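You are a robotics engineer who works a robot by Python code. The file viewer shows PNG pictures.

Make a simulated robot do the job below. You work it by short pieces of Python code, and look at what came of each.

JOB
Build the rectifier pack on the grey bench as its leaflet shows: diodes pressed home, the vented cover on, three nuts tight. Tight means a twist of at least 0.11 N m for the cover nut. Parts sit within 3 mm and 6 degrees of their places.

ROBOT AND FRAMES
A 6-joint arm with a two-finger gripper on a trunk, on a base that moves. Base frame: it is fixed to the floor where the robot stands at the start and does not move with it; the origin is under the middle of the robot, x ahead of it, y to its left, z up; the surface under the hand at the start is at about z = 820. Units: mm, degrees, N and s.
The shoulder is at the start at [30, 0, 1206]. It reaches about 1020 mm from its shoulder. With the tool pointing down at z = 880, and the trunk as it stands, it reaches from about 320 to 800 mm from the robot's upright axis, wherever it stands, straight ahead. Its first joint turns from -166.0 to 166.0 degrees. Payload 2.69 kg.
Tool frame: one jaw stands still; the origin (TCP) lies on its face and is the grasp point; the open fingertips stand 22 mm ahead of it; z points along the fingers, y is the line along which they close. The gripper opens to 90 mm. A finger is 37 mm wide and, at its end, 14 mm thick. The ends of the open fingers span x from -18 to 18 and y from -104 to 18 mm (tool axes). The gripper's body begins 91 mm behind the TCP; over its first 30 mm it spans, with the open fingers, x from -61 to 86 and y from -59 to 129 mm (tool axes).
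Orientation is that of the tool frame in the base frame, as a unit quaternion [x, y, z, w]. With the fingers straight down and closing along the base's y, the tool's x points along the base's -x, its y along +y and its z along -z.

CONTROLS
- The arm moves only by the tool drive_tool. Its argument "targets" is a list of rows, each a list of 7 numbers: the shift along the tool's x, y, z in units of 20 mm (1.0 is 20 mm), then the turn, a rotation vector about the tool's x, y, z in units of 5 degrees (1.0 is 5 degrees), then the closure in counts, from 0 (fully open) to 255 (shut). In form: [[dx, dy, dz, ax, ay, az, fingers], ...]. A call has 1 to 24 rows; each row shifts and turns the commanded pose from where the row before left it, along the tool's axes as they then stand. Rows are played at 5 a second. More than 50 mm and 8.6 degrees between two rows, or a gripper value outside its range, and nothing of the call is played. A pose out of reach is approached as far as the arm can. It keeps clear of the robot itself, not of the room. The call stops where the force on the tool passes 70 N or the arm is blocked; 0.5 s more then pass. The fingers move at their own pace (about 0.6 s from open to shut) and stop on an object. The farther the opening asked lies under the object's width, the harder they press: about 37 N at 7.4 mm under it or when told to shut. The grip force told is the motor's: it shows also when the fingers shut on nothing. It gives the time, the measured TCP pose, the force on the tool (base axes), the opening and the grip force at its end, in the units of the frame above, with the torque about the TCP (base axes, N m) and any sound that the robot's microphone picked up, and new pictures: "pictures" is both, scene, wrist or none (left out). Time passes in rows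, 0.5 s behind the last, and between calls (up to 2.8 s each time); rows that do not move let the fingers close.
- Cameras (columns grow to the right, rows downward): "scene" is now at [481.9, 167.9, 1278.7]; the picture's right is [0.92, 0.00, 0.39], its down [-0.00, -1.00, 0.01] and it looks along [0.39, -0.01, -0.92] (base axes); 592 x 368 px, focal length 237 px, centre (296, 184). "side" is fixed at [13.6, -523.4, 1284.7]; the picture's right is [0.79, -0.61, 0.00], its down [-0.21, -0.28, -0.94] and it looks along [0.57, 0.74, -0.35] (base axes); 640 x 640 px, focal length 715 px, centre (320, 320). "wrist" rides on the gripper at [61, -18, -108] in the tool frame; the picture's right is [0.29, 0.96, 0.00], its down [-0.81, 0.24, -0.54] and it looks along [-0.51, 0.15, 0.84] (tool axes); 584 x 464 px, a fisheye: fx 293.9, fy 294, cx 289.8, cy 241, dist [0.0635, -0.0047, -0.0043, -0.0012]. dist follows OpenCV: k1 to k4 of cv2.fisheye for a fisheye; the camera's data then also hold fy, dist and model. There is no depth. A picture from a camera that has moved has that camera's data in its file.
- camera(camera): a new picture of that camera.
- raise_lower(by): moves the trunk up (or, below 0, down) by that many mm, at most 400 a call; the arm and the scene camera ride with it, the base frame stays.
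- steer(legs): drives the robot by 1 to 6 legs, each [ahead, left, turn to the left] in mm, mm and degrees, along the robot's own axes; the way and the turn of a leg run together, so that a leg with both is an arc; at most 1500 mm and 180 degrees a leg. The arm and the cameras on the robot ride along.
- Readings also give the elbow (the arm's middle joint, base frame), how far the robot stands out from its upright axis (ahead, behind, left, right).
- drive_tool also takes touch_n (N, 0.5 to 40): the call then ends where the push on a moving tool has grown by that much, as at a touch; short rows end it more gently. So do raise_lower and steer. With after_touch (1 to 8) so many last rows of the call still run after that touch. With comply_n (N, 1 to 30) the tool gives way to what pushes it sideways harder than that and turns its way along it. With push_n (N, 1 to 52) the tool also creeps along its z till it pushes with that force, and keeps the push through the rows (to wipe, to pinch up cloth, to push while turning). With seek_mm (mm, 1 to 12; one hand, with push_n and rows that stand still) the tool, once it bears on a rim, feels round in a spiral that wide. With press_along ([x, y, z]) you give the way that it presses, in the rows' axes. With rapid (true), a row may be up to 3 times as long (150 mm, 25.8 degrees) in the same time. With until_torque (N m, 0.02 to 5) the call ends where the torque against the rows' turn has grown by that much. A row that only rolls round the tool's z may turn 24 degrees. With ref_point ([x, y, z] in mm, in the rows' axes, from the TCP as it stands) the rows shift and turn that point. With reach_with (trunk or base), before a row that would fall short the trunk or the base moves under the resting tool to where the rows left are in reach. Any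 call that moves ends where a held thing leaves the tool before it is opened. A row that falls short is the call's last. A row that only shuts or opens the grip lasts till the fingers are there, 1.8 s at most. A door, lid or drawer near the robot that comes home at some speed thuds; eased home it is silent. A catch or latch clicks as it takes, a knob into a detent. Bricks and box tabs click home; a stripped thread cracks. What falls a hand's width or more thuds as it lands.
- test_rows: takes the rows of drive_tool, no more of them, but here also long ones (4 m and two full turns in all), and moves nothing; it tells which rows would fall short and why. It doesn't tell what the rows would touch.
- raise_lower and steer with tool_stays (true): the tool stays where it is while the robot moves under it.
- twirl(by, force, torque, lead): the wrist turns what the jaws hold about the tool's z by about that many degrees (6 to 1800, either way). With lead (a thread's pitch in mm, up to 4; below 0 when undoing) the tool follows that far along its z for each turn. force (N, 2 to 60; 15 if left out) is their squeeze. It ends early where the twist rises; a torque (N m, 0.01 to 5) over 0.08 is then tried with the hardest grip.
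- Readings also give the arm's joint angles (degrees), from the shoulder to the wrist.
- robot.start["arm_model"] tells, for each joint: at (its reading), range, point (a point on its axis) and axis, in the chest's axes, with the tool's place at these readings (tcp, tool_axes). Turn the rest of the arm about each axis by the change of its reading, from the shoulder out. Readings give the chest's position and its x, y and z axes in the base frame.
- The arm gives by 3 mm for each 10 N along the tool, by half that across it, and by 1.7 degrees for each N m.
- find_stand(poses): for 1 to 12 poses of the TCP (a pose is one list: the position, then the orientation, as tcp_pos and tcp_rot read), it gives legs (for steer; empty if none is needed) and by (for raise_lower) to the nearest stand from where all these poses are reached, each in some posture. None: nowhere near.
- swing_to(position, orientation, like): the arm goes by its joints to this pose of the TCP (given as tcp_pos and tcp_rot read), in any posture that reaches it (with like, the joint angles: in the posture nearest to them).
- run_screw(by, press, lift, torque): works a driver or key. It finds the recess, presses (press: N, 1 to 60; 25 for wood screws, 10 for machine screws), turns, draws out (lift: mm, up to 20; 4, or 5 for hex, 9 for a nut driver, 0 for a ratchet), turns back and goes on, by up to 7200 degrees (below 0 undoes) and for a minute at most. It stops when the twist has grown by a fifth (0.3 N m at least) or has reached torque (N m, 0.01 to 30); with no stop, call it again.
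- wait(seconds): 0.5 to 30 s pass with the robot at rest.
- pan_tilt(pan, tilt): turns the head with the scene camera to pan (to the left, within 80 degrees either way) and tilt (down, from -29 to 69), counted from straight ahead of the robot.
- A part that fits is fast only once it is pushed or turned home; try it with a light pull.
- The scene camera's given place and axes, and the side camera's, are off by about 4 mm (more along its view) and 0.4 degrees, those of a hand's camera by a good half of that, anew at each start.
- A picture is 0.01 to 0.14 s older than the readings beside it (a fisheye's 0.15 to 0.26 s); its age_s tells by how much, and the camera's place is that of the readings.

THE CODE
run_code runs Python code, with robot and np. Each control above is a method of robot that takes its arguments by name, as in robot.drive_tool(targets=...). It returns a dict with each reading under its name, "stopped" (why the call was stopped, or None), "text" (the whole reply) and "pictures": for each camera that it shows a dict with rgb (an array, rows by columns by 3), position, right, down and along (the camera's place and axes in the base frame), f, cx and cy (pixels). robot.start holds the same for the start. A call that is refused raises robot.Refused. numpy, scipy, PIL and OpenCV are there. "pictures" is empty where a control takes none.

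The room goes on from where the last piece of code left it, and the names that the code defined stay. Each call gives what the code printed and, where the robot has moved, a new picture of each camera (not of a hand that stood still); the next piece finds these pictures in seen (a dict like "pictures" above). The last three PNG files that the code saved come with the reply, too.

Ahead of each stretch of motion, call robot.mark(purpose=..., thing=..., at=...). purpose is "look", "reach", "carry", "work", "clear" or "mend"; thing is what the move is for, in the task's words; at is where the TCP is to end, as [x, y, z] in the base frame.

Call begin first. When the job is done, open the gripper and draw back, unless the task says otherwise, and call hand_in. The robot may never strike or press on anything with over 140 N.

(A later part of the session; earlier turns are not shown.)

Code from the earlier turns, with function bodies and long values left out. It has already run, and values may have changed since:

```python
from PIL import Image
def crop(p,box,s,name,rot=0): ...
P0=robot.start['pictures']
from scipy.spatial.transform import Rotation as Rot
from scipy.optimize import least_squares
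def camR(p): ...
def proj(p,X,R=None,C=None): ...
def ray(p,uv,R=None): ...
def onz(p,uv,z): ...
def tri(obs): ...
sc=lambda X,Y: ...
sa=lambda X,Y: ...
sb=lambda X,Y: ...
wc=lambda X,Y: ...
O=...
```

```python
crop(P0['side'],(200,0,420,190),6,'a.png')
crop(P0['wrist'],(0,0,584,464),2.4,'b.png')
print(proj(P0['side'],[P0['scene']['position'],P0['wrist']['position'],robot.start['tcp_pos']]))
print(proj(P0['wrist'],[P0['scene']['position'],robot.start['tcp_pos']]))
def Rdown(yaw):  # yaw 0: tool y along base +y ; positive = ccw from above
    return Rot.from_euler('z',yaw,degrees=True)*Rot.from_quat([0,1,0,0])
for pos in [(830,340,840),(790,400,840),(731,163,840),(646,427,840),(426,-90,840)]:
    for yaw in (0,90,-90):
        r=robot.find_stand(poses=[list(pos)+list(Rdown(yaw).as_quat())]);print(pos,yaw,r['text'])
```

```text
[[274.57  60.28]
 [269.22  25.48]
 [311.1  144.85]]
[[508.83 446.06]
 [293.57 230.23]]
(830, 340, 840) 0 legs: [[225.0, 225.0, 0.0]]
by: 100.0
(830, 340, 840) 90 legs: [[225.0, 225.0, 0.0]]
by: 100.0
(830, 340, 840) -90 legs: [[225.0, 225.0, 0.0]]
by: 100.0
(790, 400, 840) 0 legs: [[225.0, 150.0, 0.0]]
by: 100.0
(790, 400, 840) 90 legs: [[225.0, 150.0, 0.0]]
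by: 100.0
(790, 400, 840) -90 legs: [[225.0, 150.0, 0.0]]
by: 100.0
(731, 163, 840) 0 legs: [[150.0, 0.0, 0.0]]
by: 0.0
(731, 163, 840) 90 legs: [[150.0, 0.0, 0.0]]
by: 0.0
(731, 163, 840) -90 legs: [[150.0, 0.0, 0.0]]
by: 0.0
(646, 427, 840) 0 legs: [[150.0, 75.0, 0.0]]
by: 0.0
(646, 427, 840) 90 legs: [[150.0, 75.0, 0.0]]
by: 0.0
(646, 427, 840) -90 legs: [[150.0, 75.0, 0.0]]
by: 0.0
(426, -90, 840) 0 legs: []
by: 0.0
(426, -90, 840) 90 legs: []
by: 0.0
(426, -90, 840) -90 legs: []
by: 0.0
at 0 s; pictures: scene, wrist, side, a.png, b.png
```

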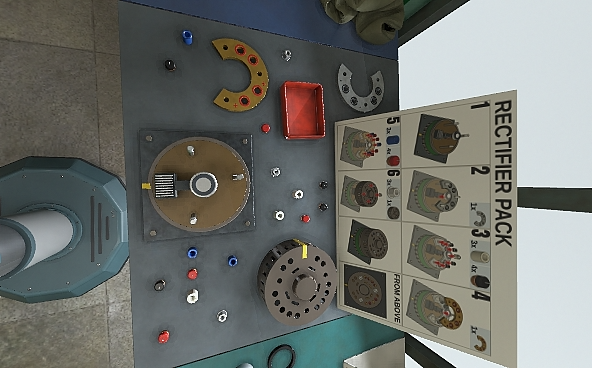

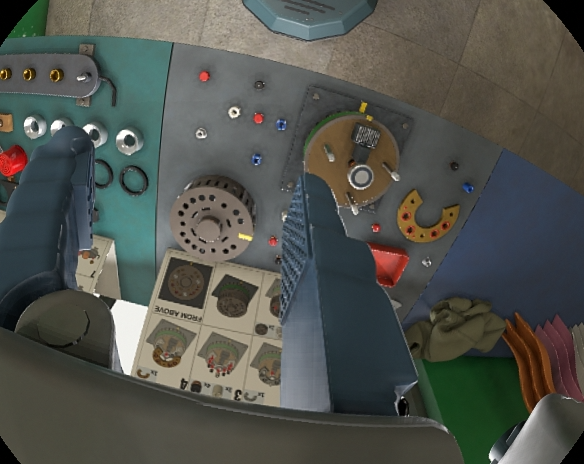

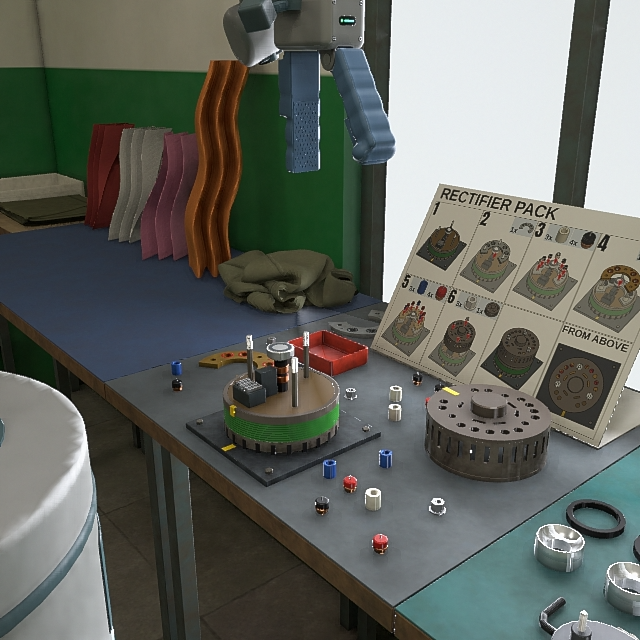

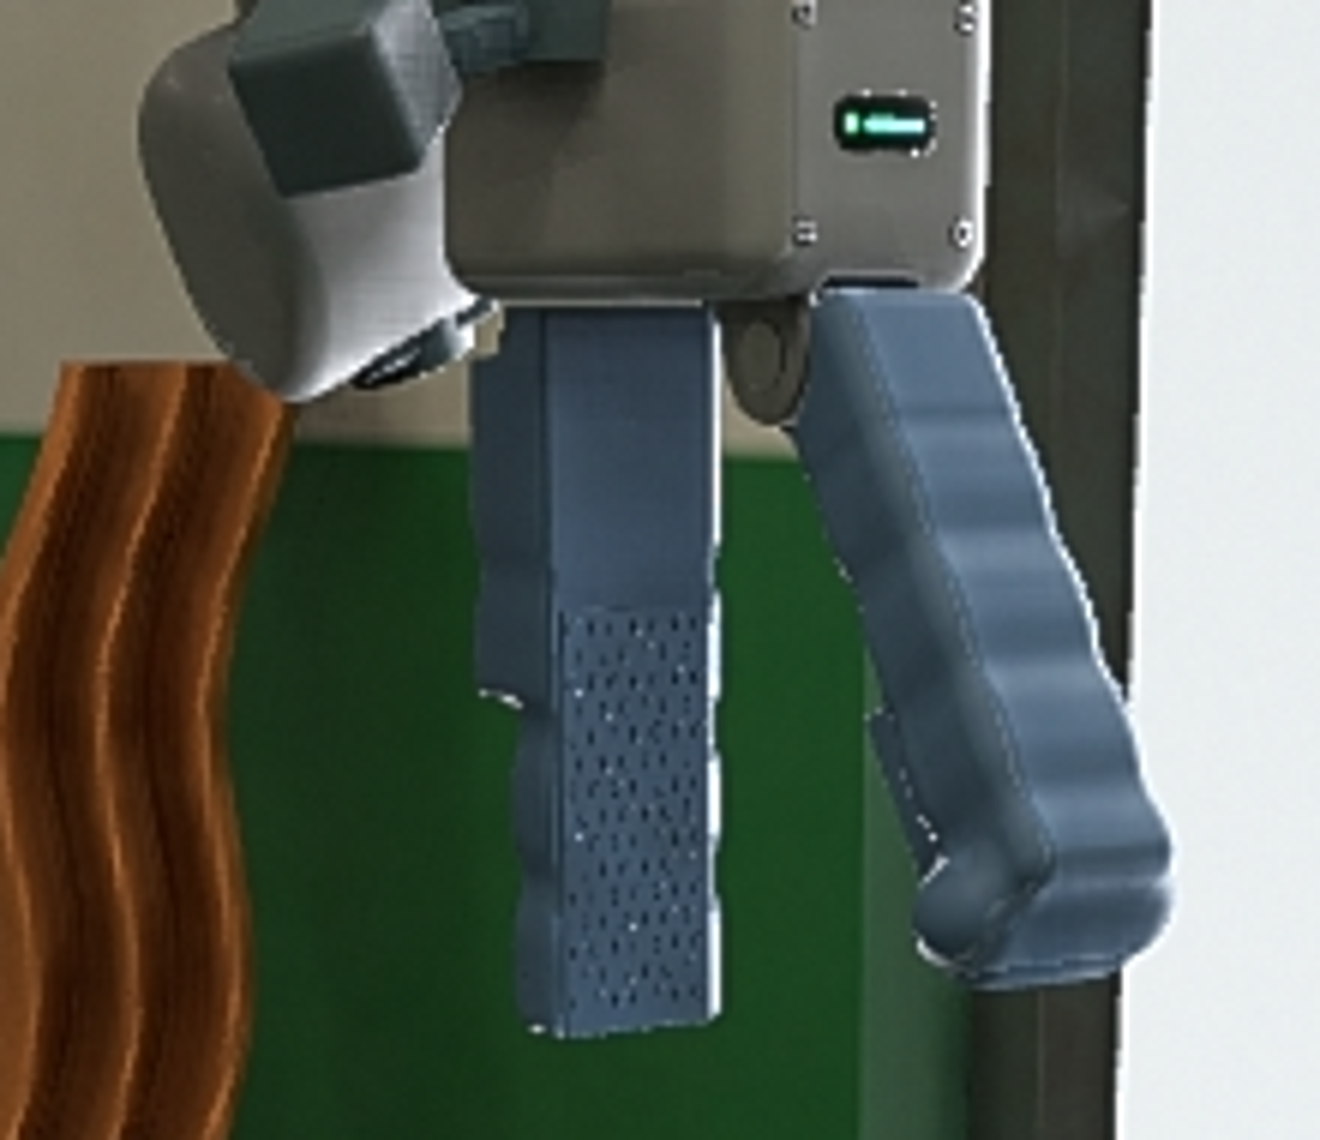

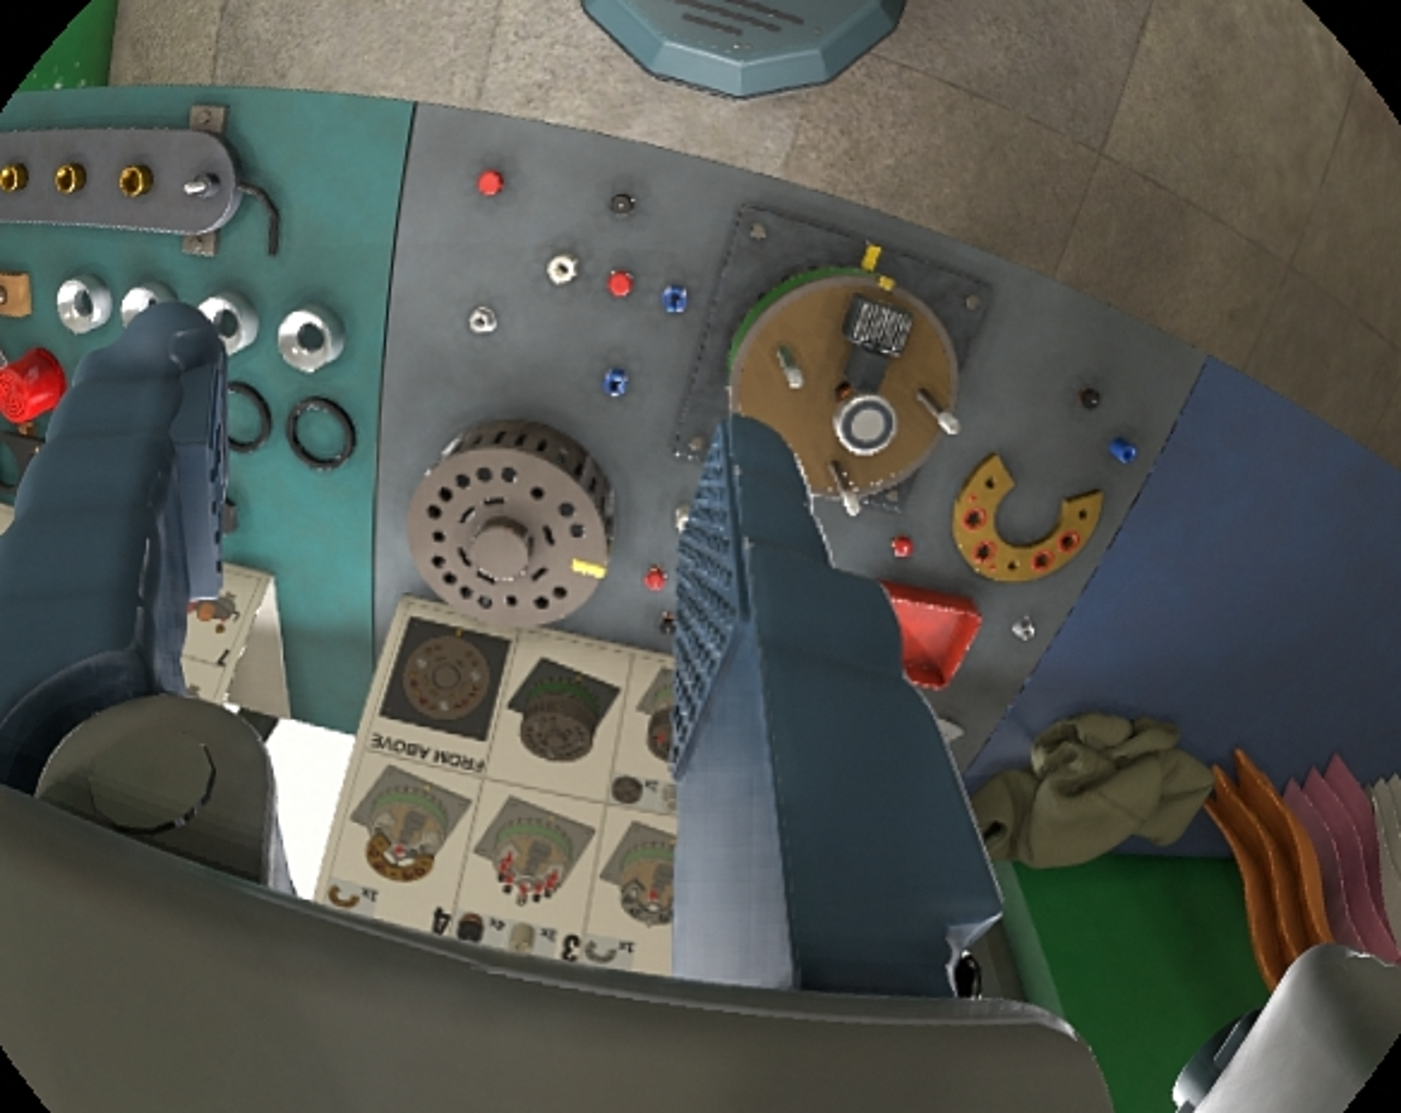

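```python
O2=dict(O)
O2['leafBL']=dict(scene=sc(490,261),side=np.array([370+4/4.5,175+777/4.5]))
O2['leafBR']=dict(scene=sc(1232,252),side=np.array([370+1030/4.5,175+1222/4.5]))
O2['leafTL']=dict(scene=np.array([325+(1000-42)/5,80+50/5]),side=np.array([370+314/4.5,175+40/4.5]))
O2['cornBR']=dict(scene=sc(965,1022),side=sa(643,1030),wrist=wc(630,150))
O2['cornBL']=dict(scene=sc(518,1040),side=sa(157,682),wrist=wc(1063,290))
O2['cornFR']=dict(scene=sc(920,581),side=sa(1325,733),wrist=wc(510,584))
O2['gEnd_o']=dict(scene=sc(166,752),side=sa(236,313),wrist=wc(1259,652))
O2['gEnd_i']=dict(scene=sc(240,709),side=sa(350,323),wrist=wc(1197,670))
names=list(O2);cams=['scene','side','wrist'];sig={'scene':(4,.4),'side':(4,.4),'wrist':(2.3,.23)}
groups=[['R1','K1','R2','R3','K2','K3','R4','K4'],['W1','W2','W3'],['B1','B2','B3'],['N1','N2','N3'],['SL','SR','SF'],['bolt1','bolt2','bolt3'],['gH1','gH2','gH3','sH1','sH3','gEnd_o','gEnd_i'],['cornBR','cornBL','cornFR']]
X0=np.array([tri([(P0[c],uv) for c,uv in O2[k].items()])[0] for k in names])
def camset(v,i):
    p=P0[cams[i]];return Rot.from_rotvec(np.radians(v[6*i+3:6*i+6])).as_matrix()@camR(p),p['position']+v[6*i:6*i+3]
def res(v):
    X=v[18:].reshape(-1,3);r=[]
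    for i,c in enumerate(cams):
        R,C=camset(v,i)
        for j,k in enumerate(names):
            if c in O2[k]: r+=list((proj(P0[c],X[j],R,C)[0]-O2[k][c])/0.4)
        r+=list(v[6*i:6*i+3]/sig[c][0])+list(v[6*i+3:6*i+6]/sig[c][1])
    for g in groups:
        z=np.array([X[names.index(k),2] for k in g]);r+=list((z-z.mean())/0.2)
    return np.array(r)
s=least_squares(res,np.r_[np.zeros(18),X0.ravel()],loss='soft_l1')
print(s.x[:18].reshape(3,6),np.sqrt((res(s.x)**2).mean()))
W0={k:s.x[18:].reshape(-1,3)[j] for j,k in enumerate(names)}
for k in names:print(k,W0[k])
PC={}
for i,c in enumerate(cams):
    R,C=camset(s.x,i);q=dict(P0[c]);q.update(position=C,right=R[:,0],down=R[:,1],along=R[:,2]);PC[c]=q
def circ(P):
    P=np.array(P)[:,:2];A=np.c_[2*P,np.ones(len(P))];c=np.linalg.lstsq(A,(P**2).sum(1),rcond=None)[0];return c[:2],np.sqrt(c[2]+c[:2]@c[:2])
for g in (['SL','SR','SF'],['gH1','gH2','gH3']):
    c,r=circ([W0[k] for k in g]);print(c,r,[np.degrees(np.arctan2(*(W0[k][:2]-c)[::-1])) for k in g])
zg=W0['gH1'][2]
for nm,pts in dict(inner=[(240,709),(237,670),(255,620),(300,597),(345,612),(371,660),(357,706)],outer=[(166,752),(153,690),(180,603),(250,543),(320,526),(400,555),(447,640),(438,705),(410,745)],diode=[(200,637),(240,587),(361,569),(405,621)]).items():
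    Pp=np.array([onz(PC['scene'],sc(*q),zg) for q in pts]);print(nm,np.hypot(*(Pp[:,:2]-c).T),np.degrees(np.arctan2(*(Pp[:,:2]-c).T[::-1])))
```

```text
[[-3.05 -0.43 -0.98 -0.01  0.04  0.09]
 [ 1.71 -1.42 -3.66  0.1  -0.1  -0.31]
 [ 0.28  0.6   1.42 -0.04 -0.18 -0.04]] 0.6829722221555538
R1 [427.13 -92.78 830.43]
K1 [421.23  -6.04 830.42]
W1 [471.48 -32.65 834.83]
R2 [471.67   6.75 830.42]
B1 [471.73  44.55 834.17]
B2 [539.84  21.43 834.14]
N1 [521.39 -81.81 827.98]
W2 [629.79 100.66 834.78]
W3 [670.83 141.95 834.77]
N2 [624.86 187.34 827.98]
R3 [689.19  90.53 830.43]
K2 [732.69 160.02 830.39]
K3 [731.99 113.56 830.47]
R4 [602.51 271.86 830.43]
N3 [647.34 424.58 827.96]
B3 [464.13 415.78 834.18]
K4 [437.79 362.9  830.45]
SL [470.87 209.79 942.31]
SR [474.76 115.87 942.24]
SF [535.8  174.63 942.36]
BR [487.33 163.7  938.28]
bolt1 [412.43  83.1  828.09]
bolt2 [407.06 239.21 828.09]
bolt3 [568.59  88.49 828.1 ]
knob [664.17 -28.04 884.91]
gH1 [527.99 413.76 824.7 ]
gH2 [591.95 376.97 824.73]
gH3 [530.1  318.77 824.74]
sH1 [787.98 411.36 824.72]
sH3 [882.83 415.15 824.74]
leafBL [763.87 299.87 822.33]
leafBR [ 772.76 -118.64  822.74]
leafTL [ 913.02  303.15 1080.68]
cornBR [399.87  69.5  823.34]
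cornBL [393.06 251.34 823.23]
cornFR [582.29  75.67 823.27]
gEnd_o [504.61 419.43 824.71]
gEnd_i [523.7  391.42 824.79]
[487.76 163.45] 49.32410738047718 [np.float64(110.02098170718068), np.float64(-105.27842460502812), np.float64(13.105151228982)]
[543.42 366.58] 49.632196573691886 [np.float64(108.11443557610951), np.float64(12.078149669966537), np.float64(-105.5616408807377)]
inner [31.14 28.48 31.58 31.35 29.47 33.06 35.35] [ 131.13   96.25   50.74    9.44  -36.27  -87.57 -122.95]
outer [65.69 66.1  67.7  66.81 66.06 65.05 68.18 69.24 66.75] [ 126.42  100.5    65.51   30.72    1.28  -37.71  -81.06 -105.78 -122.83]
diode [50.14 49.8  49.62 50.38] [ 76.1   44.13 -26.18 -67.24]
at 0 s; pictures: none, as the robot has not moved
```

```python
S={'last':robot.start}
def pose():
    r=S['last'];return np.array(r['tcp_pos'],float),Rot.from_quat(r['tcp_rot'])
def rowsfrom(p,R,seq):
    rows=[]
    for q,Q,g in seq:
        d=R.inv().apply(np.array(q)-p)/20;a=np.degrees((R.inv()*Q).as_rotvec())/5
        rows.append([float(x) for x in (*d,*a,g)]);p=np.array(q,float);R=Q
    return rows
b=np.array([90,210,0])
p,R=pose()
for nm,pos,yaws in [('grey',(838,374,838),[0]),('greyUp',(838,374,980),[0]),('K1',(421,-6,838),[0,90,135,-90]),('K4',(438,363,838),[0,90,135,160]),('SL',(471,210,910),[90,160,-160]),('SLup',(471,210,1010),[90,160,-160]),('SR',(475,116,910),[-15,0]),('R1',(427,-93,838),[0,90,150]),('N3',(647,425,838),[0,90])]:
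    for y in yaws:
        q=np.array(pos)-b
        r=robot.test_rows(targets=rowsfrom(p,R,[((p+q)/2+[0,0,50],Rdown(y/2),0),(q,Rdown(y),0)]))
        print(nm,y,r['text'].replace('\n',' | '))
# moving finger geometry
pt,Rt=pose()
T=lambda X:Rt.inv().apply(X-pt)
for nm,us,uw in [('pivot',(200+765/6,355/6),(150/2.4,780/2.4)),('fixtip',(200+562/6,1033/6),(728/2.4,418/2.4)),('movtip',(200+935/6,960/6),(195/2.4,310/2.4)),('padtop',(200+872/6,712/6),(190/2.4,600/2.4)),('step',(200+478/6,692/6),(880/2.4,583/2.4))]:
    X,r=tri([(PC['side'],np.array(us)),(PC['wrist'],np.array(uw))]);print(nm,T(X),r)
```

```text
grey 0 every row is in reach
greyUp 0 every row is in reach
K1 0 every row is in reach
K1 90 every row is in reach
K1 135 every row is in reach
K1 -90 every row is in reach
K4 0 every row is in reach
K4 90 every row is in reach
K4 135 every row is in reach
K4 160 every row is in reach
SL 90 every row is in reach
SL 160 every row is in reach
SL -160 every row is in reach
SLup 90 every row is in reach
SLup 160 every row is in reach
SLup -160 every row is in reach
SR -15 every row is in reach
SR 0 every row is in reach
R1 0 every row is in reach
R1 90 every row is in reach
R1 150 would fall short: row 2 (row 2: joint 6 at its end (1 is at the shoulder); short by 22.0 mm and 6.0 degrees; another posture of the arm reaches the last pose; with reach_with the robot looks for a place from which the rows are in reach)
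N3 0 every row is in reach
N3 90 every row is in reach
pivot [ 10.66 -49.19 -78.22] [array([ 0.4, -0.8]), array([ 2.3, -3.1])]
fixtip [14.15  0.67 27.44] [array([-0.6,  0.1]), array([-0.9,  0.8])]
movtip [  19.17 -100.16    4.2 ] [array([ 0.4, -0.3]), array([ 0.7, -0.7])]
padtop [ -1.27 -68.55 -33.9 ] [array([ 6.1, -7.7]), array([ 16.6, -19.4])]
step [ 15.01  21.44 -25.48] [array([-0.3,  0. ]), array([-0.6,  0.5])]
at 0 s; pictures: scene, wrist, side
```

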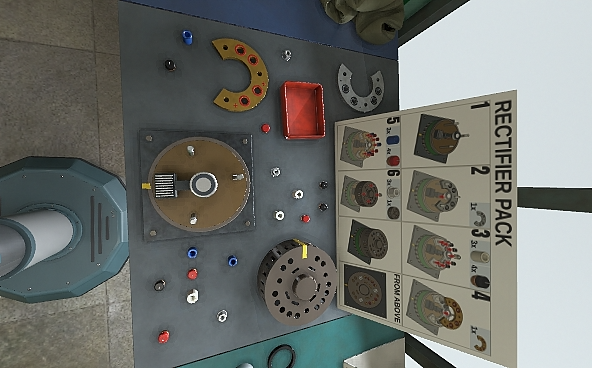

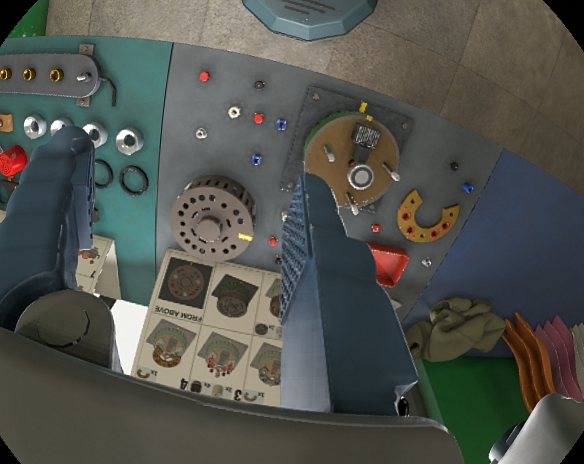

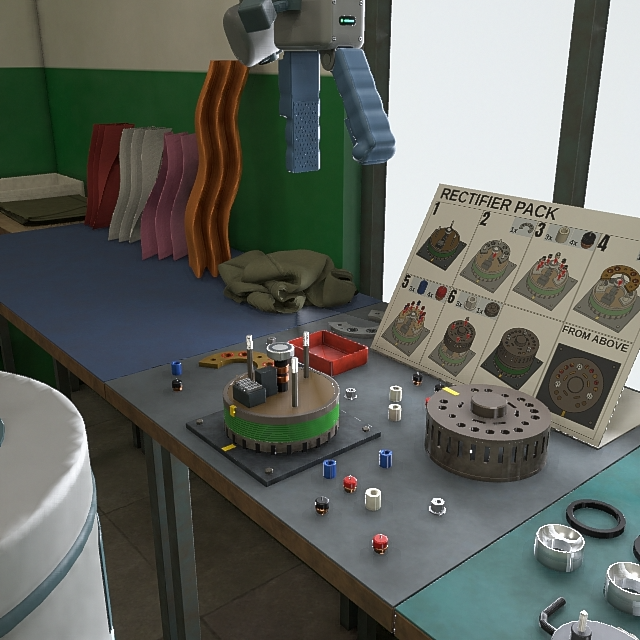

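```python
LOG=[]
def show(r):
    print({k:r.get(k) for k in ('stopped','t','tcp_pos','tcp_rot','contact_force','wrist_torque','finger_gap','grasp_force','joint angles')})
    extra=[l for l in r['text'].split('\n') if not l.split(':')[0] in ('t','tcp_pos','tcp_rot','contact_force','wrist_torque','finger_gap','grasp_force','joint angles','elbow','trunk travel left (down, up)','robot x, y, heading','stands out','chest position','chest axes','head pan, tilt')]
    if extra:print(extra)
def snap(tag,cams=('wrist','scene','side')):
    d={c:robot.camera(camera=c)['pictures'][c] for c in cams};p,R=pose()
    d.update(tag=tag,p=p,R=R,r={k:v for k,v in S['last'].items() if k!='pictures'});LOG.append(d);return d
robot.mark(purpose='reach',thing='grey plate',at=[838,374,840])
r=robot.steer(legs=[[90,210,0]]);S['last']=r;print(r['text'])
d=snap('afterSteer')
for c in ('scene','wrist'):
    print(c,d['R'].inv().apply(d[c]['position']-d['p']),d['R'].inv().as_matrix()@camR(d[c]))
```

```text
t: 2.1
tcp_pos: [537.3, 264.3, 1199.9]
tcp_rot: [0.0, 1.0, -0.001, -0.001]
contact_force: [-0.9, 0.2, -0.8]
wrist_torque: [-0.04, -0.02, -0.02]
finger_gap: 90.0
grasp_force: 0.0
joint angles: [-7.4, 5.8, 0.0, 116.5, 0.0, 57.7, 7.4]
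elbow: [197.5, 220.8, 1604.9]
trunk travel left (down, up): [-275.0, 265.0]
robot x, y, heading: [90.3, 211.9, -0.0]
stands out: [521.0, 270.0, 270.0, 270.0]
chest position: [92.5, 210.6, 1205.6]
chest axes: [[1.0, -0.0001, -0.0022], [0.0001, 1.0, -0.0005], [0.0022, 0.0005, 1.0]]
head pan, tilt: [-22.8, 0.5]
scene [-35.04 114.64 -78.6 ] [[-0.92  0.   -0.39]
 [-0.   -1.   -0.01]
 [-0.39 -0.01  0.92]]
wrist [  60.22  -19.52 -108.54] [[ 0.29 -0.81 -0.51]
 [ 0.96  0.24  0.16]
 [-0.   -0.54  0.84]]
at 2 s; pictures: scene, wrist, side
```

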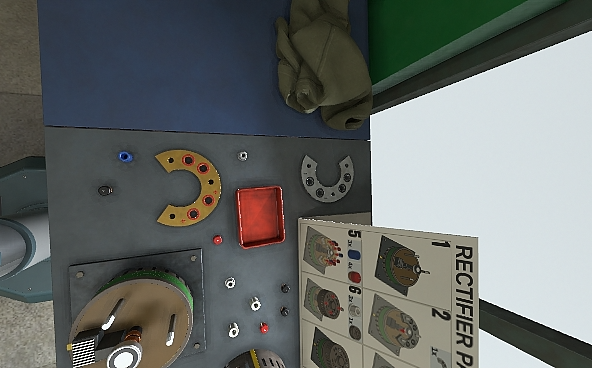

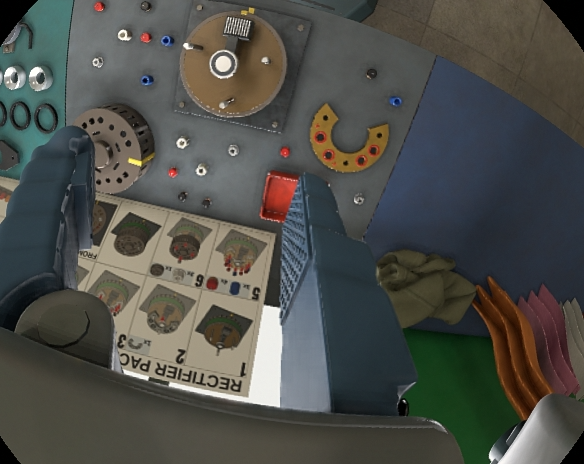

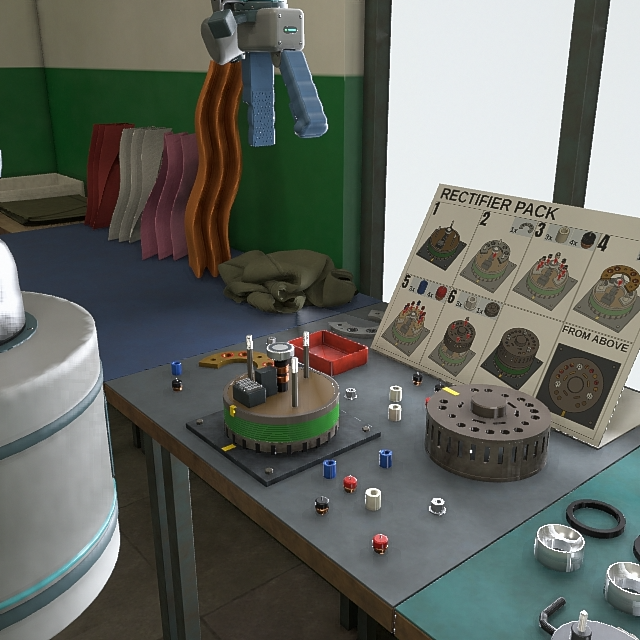

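```python
for c in ('scene','wrist'):
    print(c,P0[c]['position'],d[c]['position'],d[c]['position']-P0[c]['position'],np.degrees(Rot.from_matrix(camR(d[c])@camR(P0[c]).T).as_rotvec()))
print(np.array(S['last']['tcp_pos'])-robot.start['tcp_pos'])
print(seen['wrist']['position'],seen['scene']['position'])
crop(d['scene'],(280,130,400,250),9,'a.png')
crop(d['side'],(170,0,350,160),7,'b.png')
```

```text
scene [ 481.9  167.9 1278.7] [ 572.5  379.1 1278.2] [ 90.6 211.2  -0.5] [-0.05  0.08 -0.  ]
wrist [ 386.5   34.2 1308.2] [ 477.3  245.  1308.6] [ 90.8 210.8   0.4] [ 0.05 -0.04  0.1 ]
[ 91.6 210.8  -1.3]
[ 477.3  245.  1308.6] [ 572.5  379.1 1278.2]
at 2 s; pictures: a.png, b.png
```

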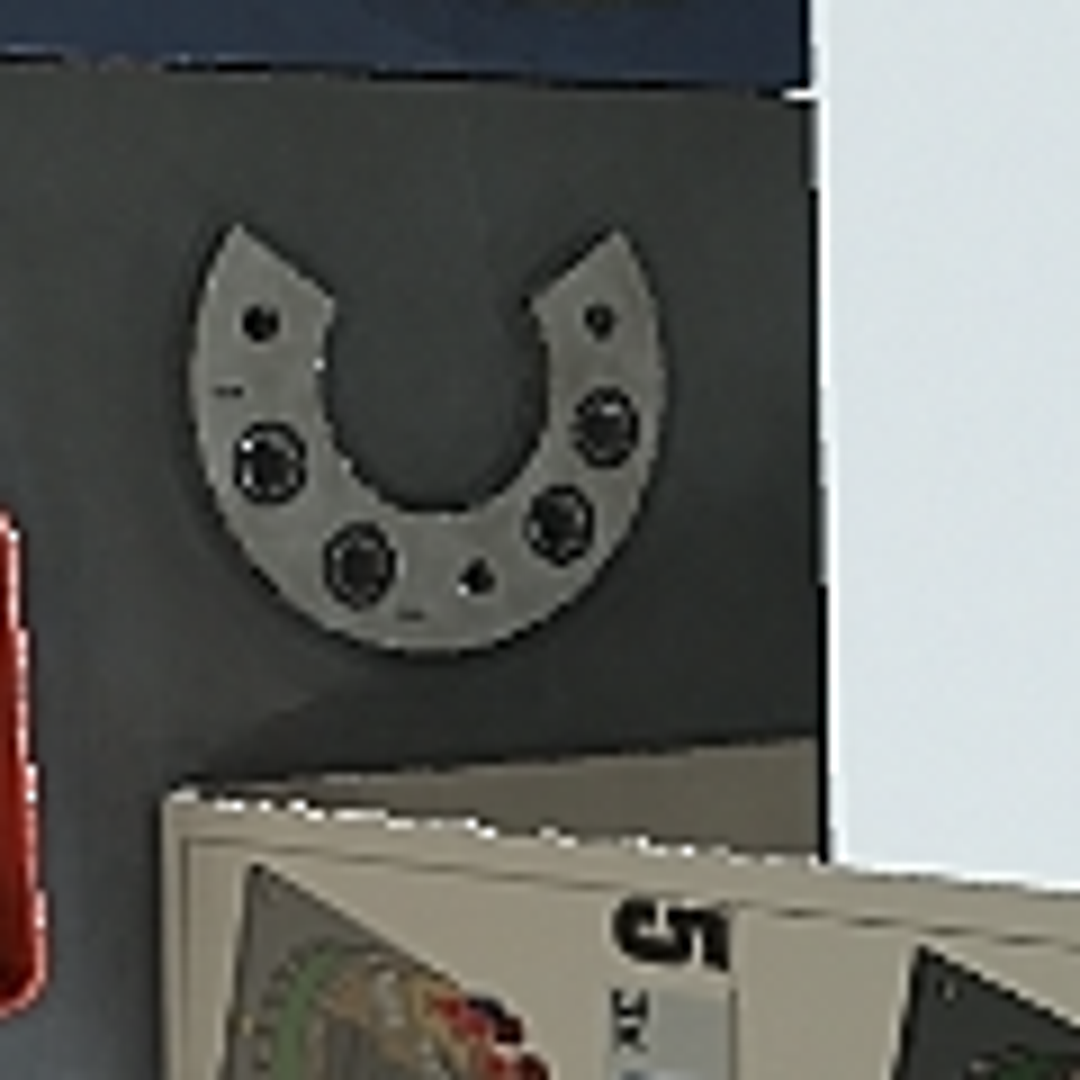

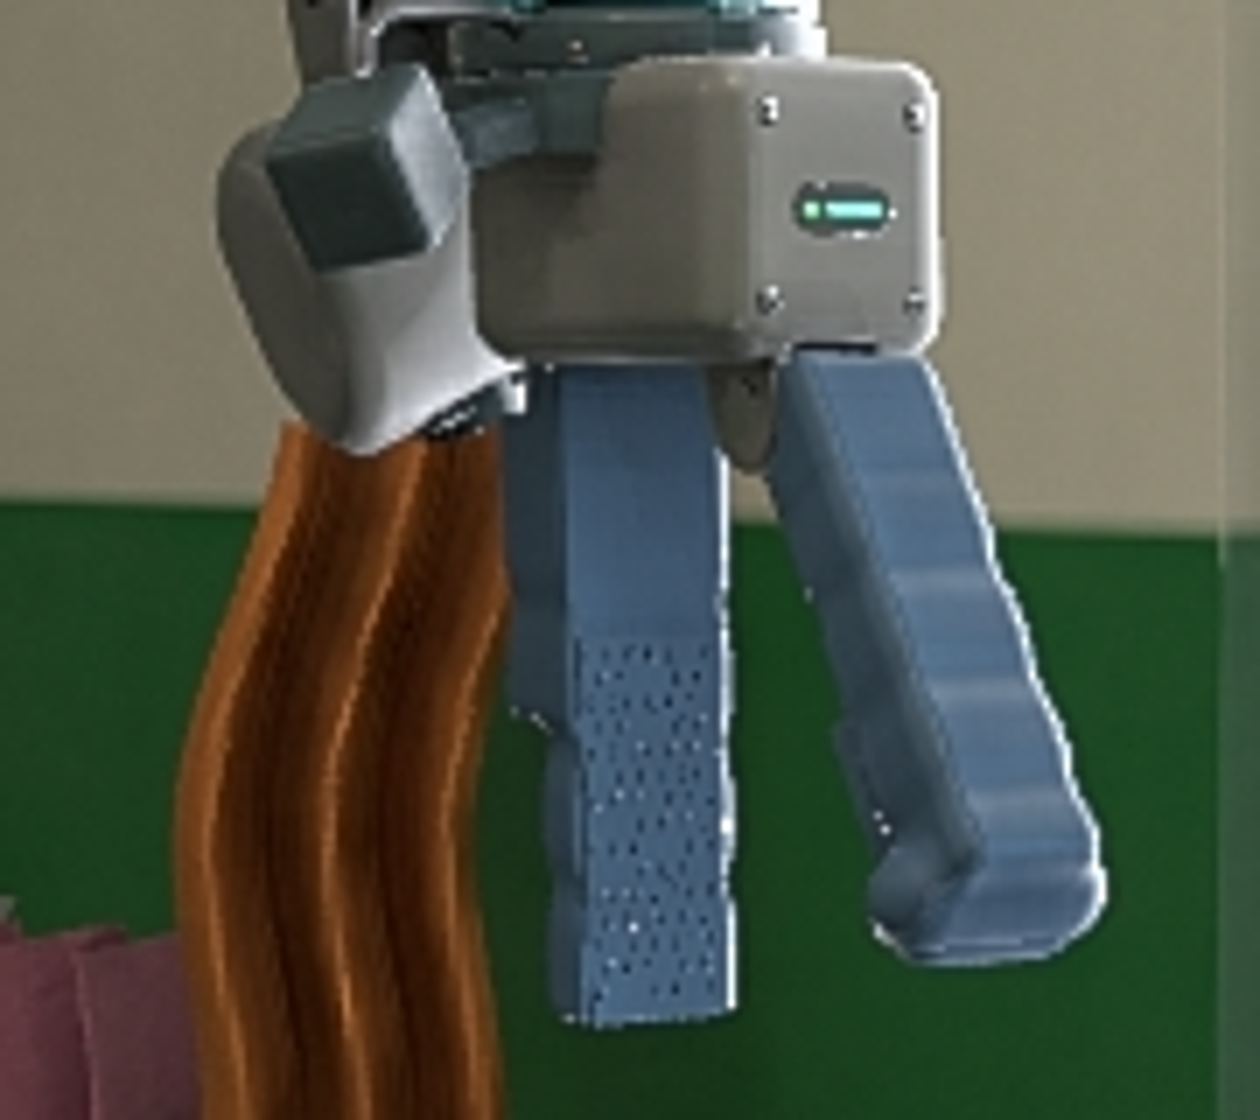

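```python
def corr(q,c):  # apply start bundle correction (same tool orientation)
    q=dict(q);i=cams.index(c);v=s.x;R=Rot.from_rotvec(np.radians(v[6*i+3:6*i+6])).as_matrix()@camR(q)
    q.update(position=q['position']+v[6*i:6*i+3],right=R[:,0],down=R[:,1],along=R[:,2]);return q
q=corr(d['scene'],'scene')
H=np.array([onz(q,(280+x/9,130+y/9),824.7) for x,y in [(260,323),(270,463),(360,566),(478,577),(560,524),(607,427),(598,320)]])
c,rr=circ(H);print(c,rr,np.degrees(np.arctan2(*(H[:,:2]-c).T[::-1])))
print('leaf base',onz(q,(280+165/9,130+792/9),819),onz(q,(280+810/9,130+738/9),819))
def counts(gap): return float(np.clip(255*(1-gap/90),0,255))
from scipy.spatial.transform import Slerp
def path(wps,g=None,step=42,ang=8.0,blend=25,ease=True):
    """wps: list of (pos,Rot). Rounded polyline from the present pose; g: closure or function of progress."""
    p,R=pose();P=[p]+[np.array(w[0],float) for w in wps];Rs=[R]+[w[1] for w in wps]
    L=[max(np.linalg.norm(P[i+1]-P[i])/step,np.degrees((Rs[i].inv()*Rs[i+1]).magnitude())/ang,1e-3) for i in range(len(wps))]
    T=np.r_[0,np.cumsum(L)];sl=Slerp(T,Rot.concatenate(Rs));P=np.array(P)
    def f(t):
        x=np.array([np.interp(t,T,P[:,k]) for k in range(3)])
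        for i in range(1,len(T)-1):
            v0=(P[i]-P[i-1])/L[i-1];v1=(P[i+1]-P[i])/L[i]
            h=min(L[i-1]/2,L[i]/2,blend/max(np.linalg.norm(v0),np.linalg.norm(v1),1e-6))
            if abs(t-T[i])<h:
                u=t-T[i]+h;x=P[i]-v0*h+v0*u+(v1-v0)*u*u/(4*h)
        return x
    if ease and T[-1]>1.0:
        n=int(np.ceil(T[-1]+1.0));w=np.ones(n);w[0]=0.6;w[-1]=0.4
    else: n=int(np.ceil(T[-1]));w=np.ones(n)
    ts=np.cumsum(w)/w.sum()*T[-1];ts[-1]=T[-1]
    seq=[(f(t),sl(min(t,T[-1])),(g(t/T[-1]) if callable(g) else g)) for t in ts]
    return rowsfrom(p,R,seq)
def drive(rows,quiet=False,**k):
    while rows:
        n=len(rows) if len(rows)<=24 else 20
        r=robot.drive_tool(targets=rows[:n],**k);S['last']=r;S['g']=rows[n-1][6];rows=rows[n:]
        if r['stopped']:break
    if not quiet:show(r)
    return r
def go(wps,g=None,step=42,ang=8.0,blend=25,**k):
    return drive(path(wps,S['g'] if g is None else g,step,ang,blend),**k)
S['g']=0
gc=c
robot.mark(purpose='reach',thing='grey plate',at=[838,374,840])
go([((790,385,1020),Rdown(0)),((gc[0],gc[1]-18,895),Rdown(0))],g=counts(54))
d=snap('aboveGrey')
```

```text
[835.96 399.14] 49.737249085406354 [ 165.05 -156.2  -115.53  -76.51  -44.91  -12.34   19.27]
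leaf base [766.09 301.87 819.  ] [954.56 305.55 819.  ]
{'stopped': None, 't': 5.8, 'tcp_pos': [833.8, 381.7, 895.9], 'tcp_rot': [0.0, 1.0, -0.001, -0.001], 'contact_force': [0.2, 1.2, -0.2], 'wrist_torque': [-0.01, -0.04, -0.01], 'finger_gap': 54.3, 'grasp_force': 0.1, 'joint angles': [-13.5, 69.8, 0.0, 53.1, -0.1, 57.0, 13.6]}
["joints allow a turn about the tool's z of: [160.0, -180.0]"]
at 6 s; pictures: scene, wrist, side
```

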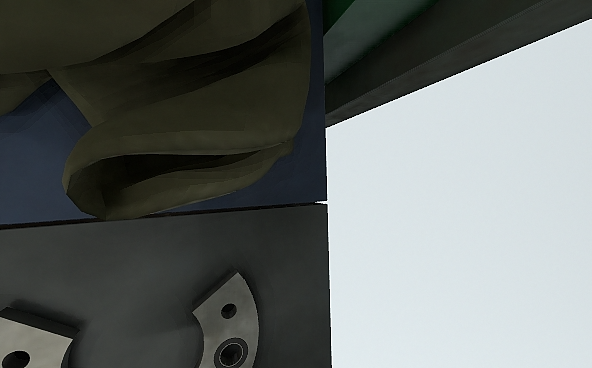

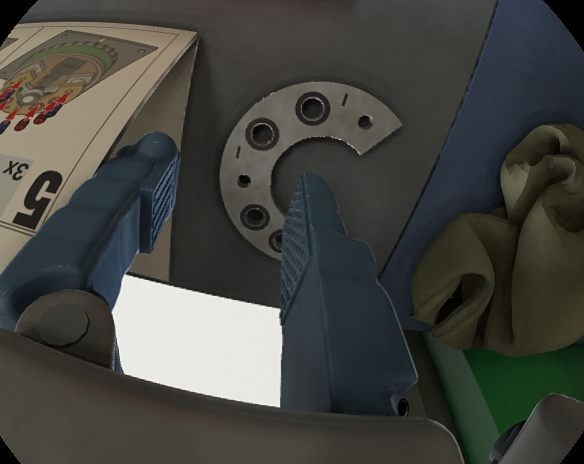

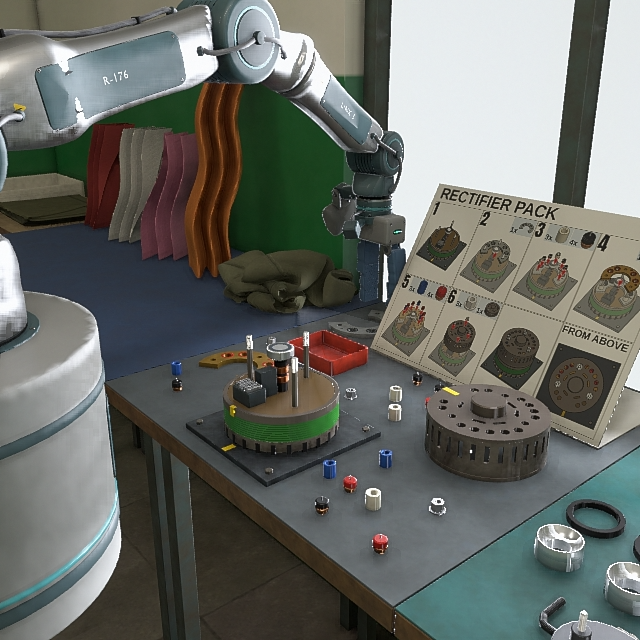

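```python
for c in ('scene','wrist'):
    print(c,d[c]['position'],d['R'].inv().apply(d[c]['position']-d['p']),d['R'].inv().as_matrix()@camR(d[c]))
crop(d['wrist'],(90,60,420,330),4.4,'a.png')
crop(d['side'],(200,160,440,350),6,'b.png')
crop(LOG[0]['scene'],(250,0,400,150),7,'c.png')
```

```text
scene [869.5 495.7 975.2] [-35.54 113.84 -79.6 ] [[-0.92  0.   -0.39]
 [ 0.   -1.   -0.01]
 [-0.39 -0.01  0.92]]
wrist [ 774.3  361.7 1005.9] [  59.72  -20.22 -109.84] [[ 0.29 -0.81 -0.51]
 [ 0.96  0.24  0.15]
 [-0.   -0.53  0.84]]
at 6 s; pictures: a.png, b.png, c.png
```

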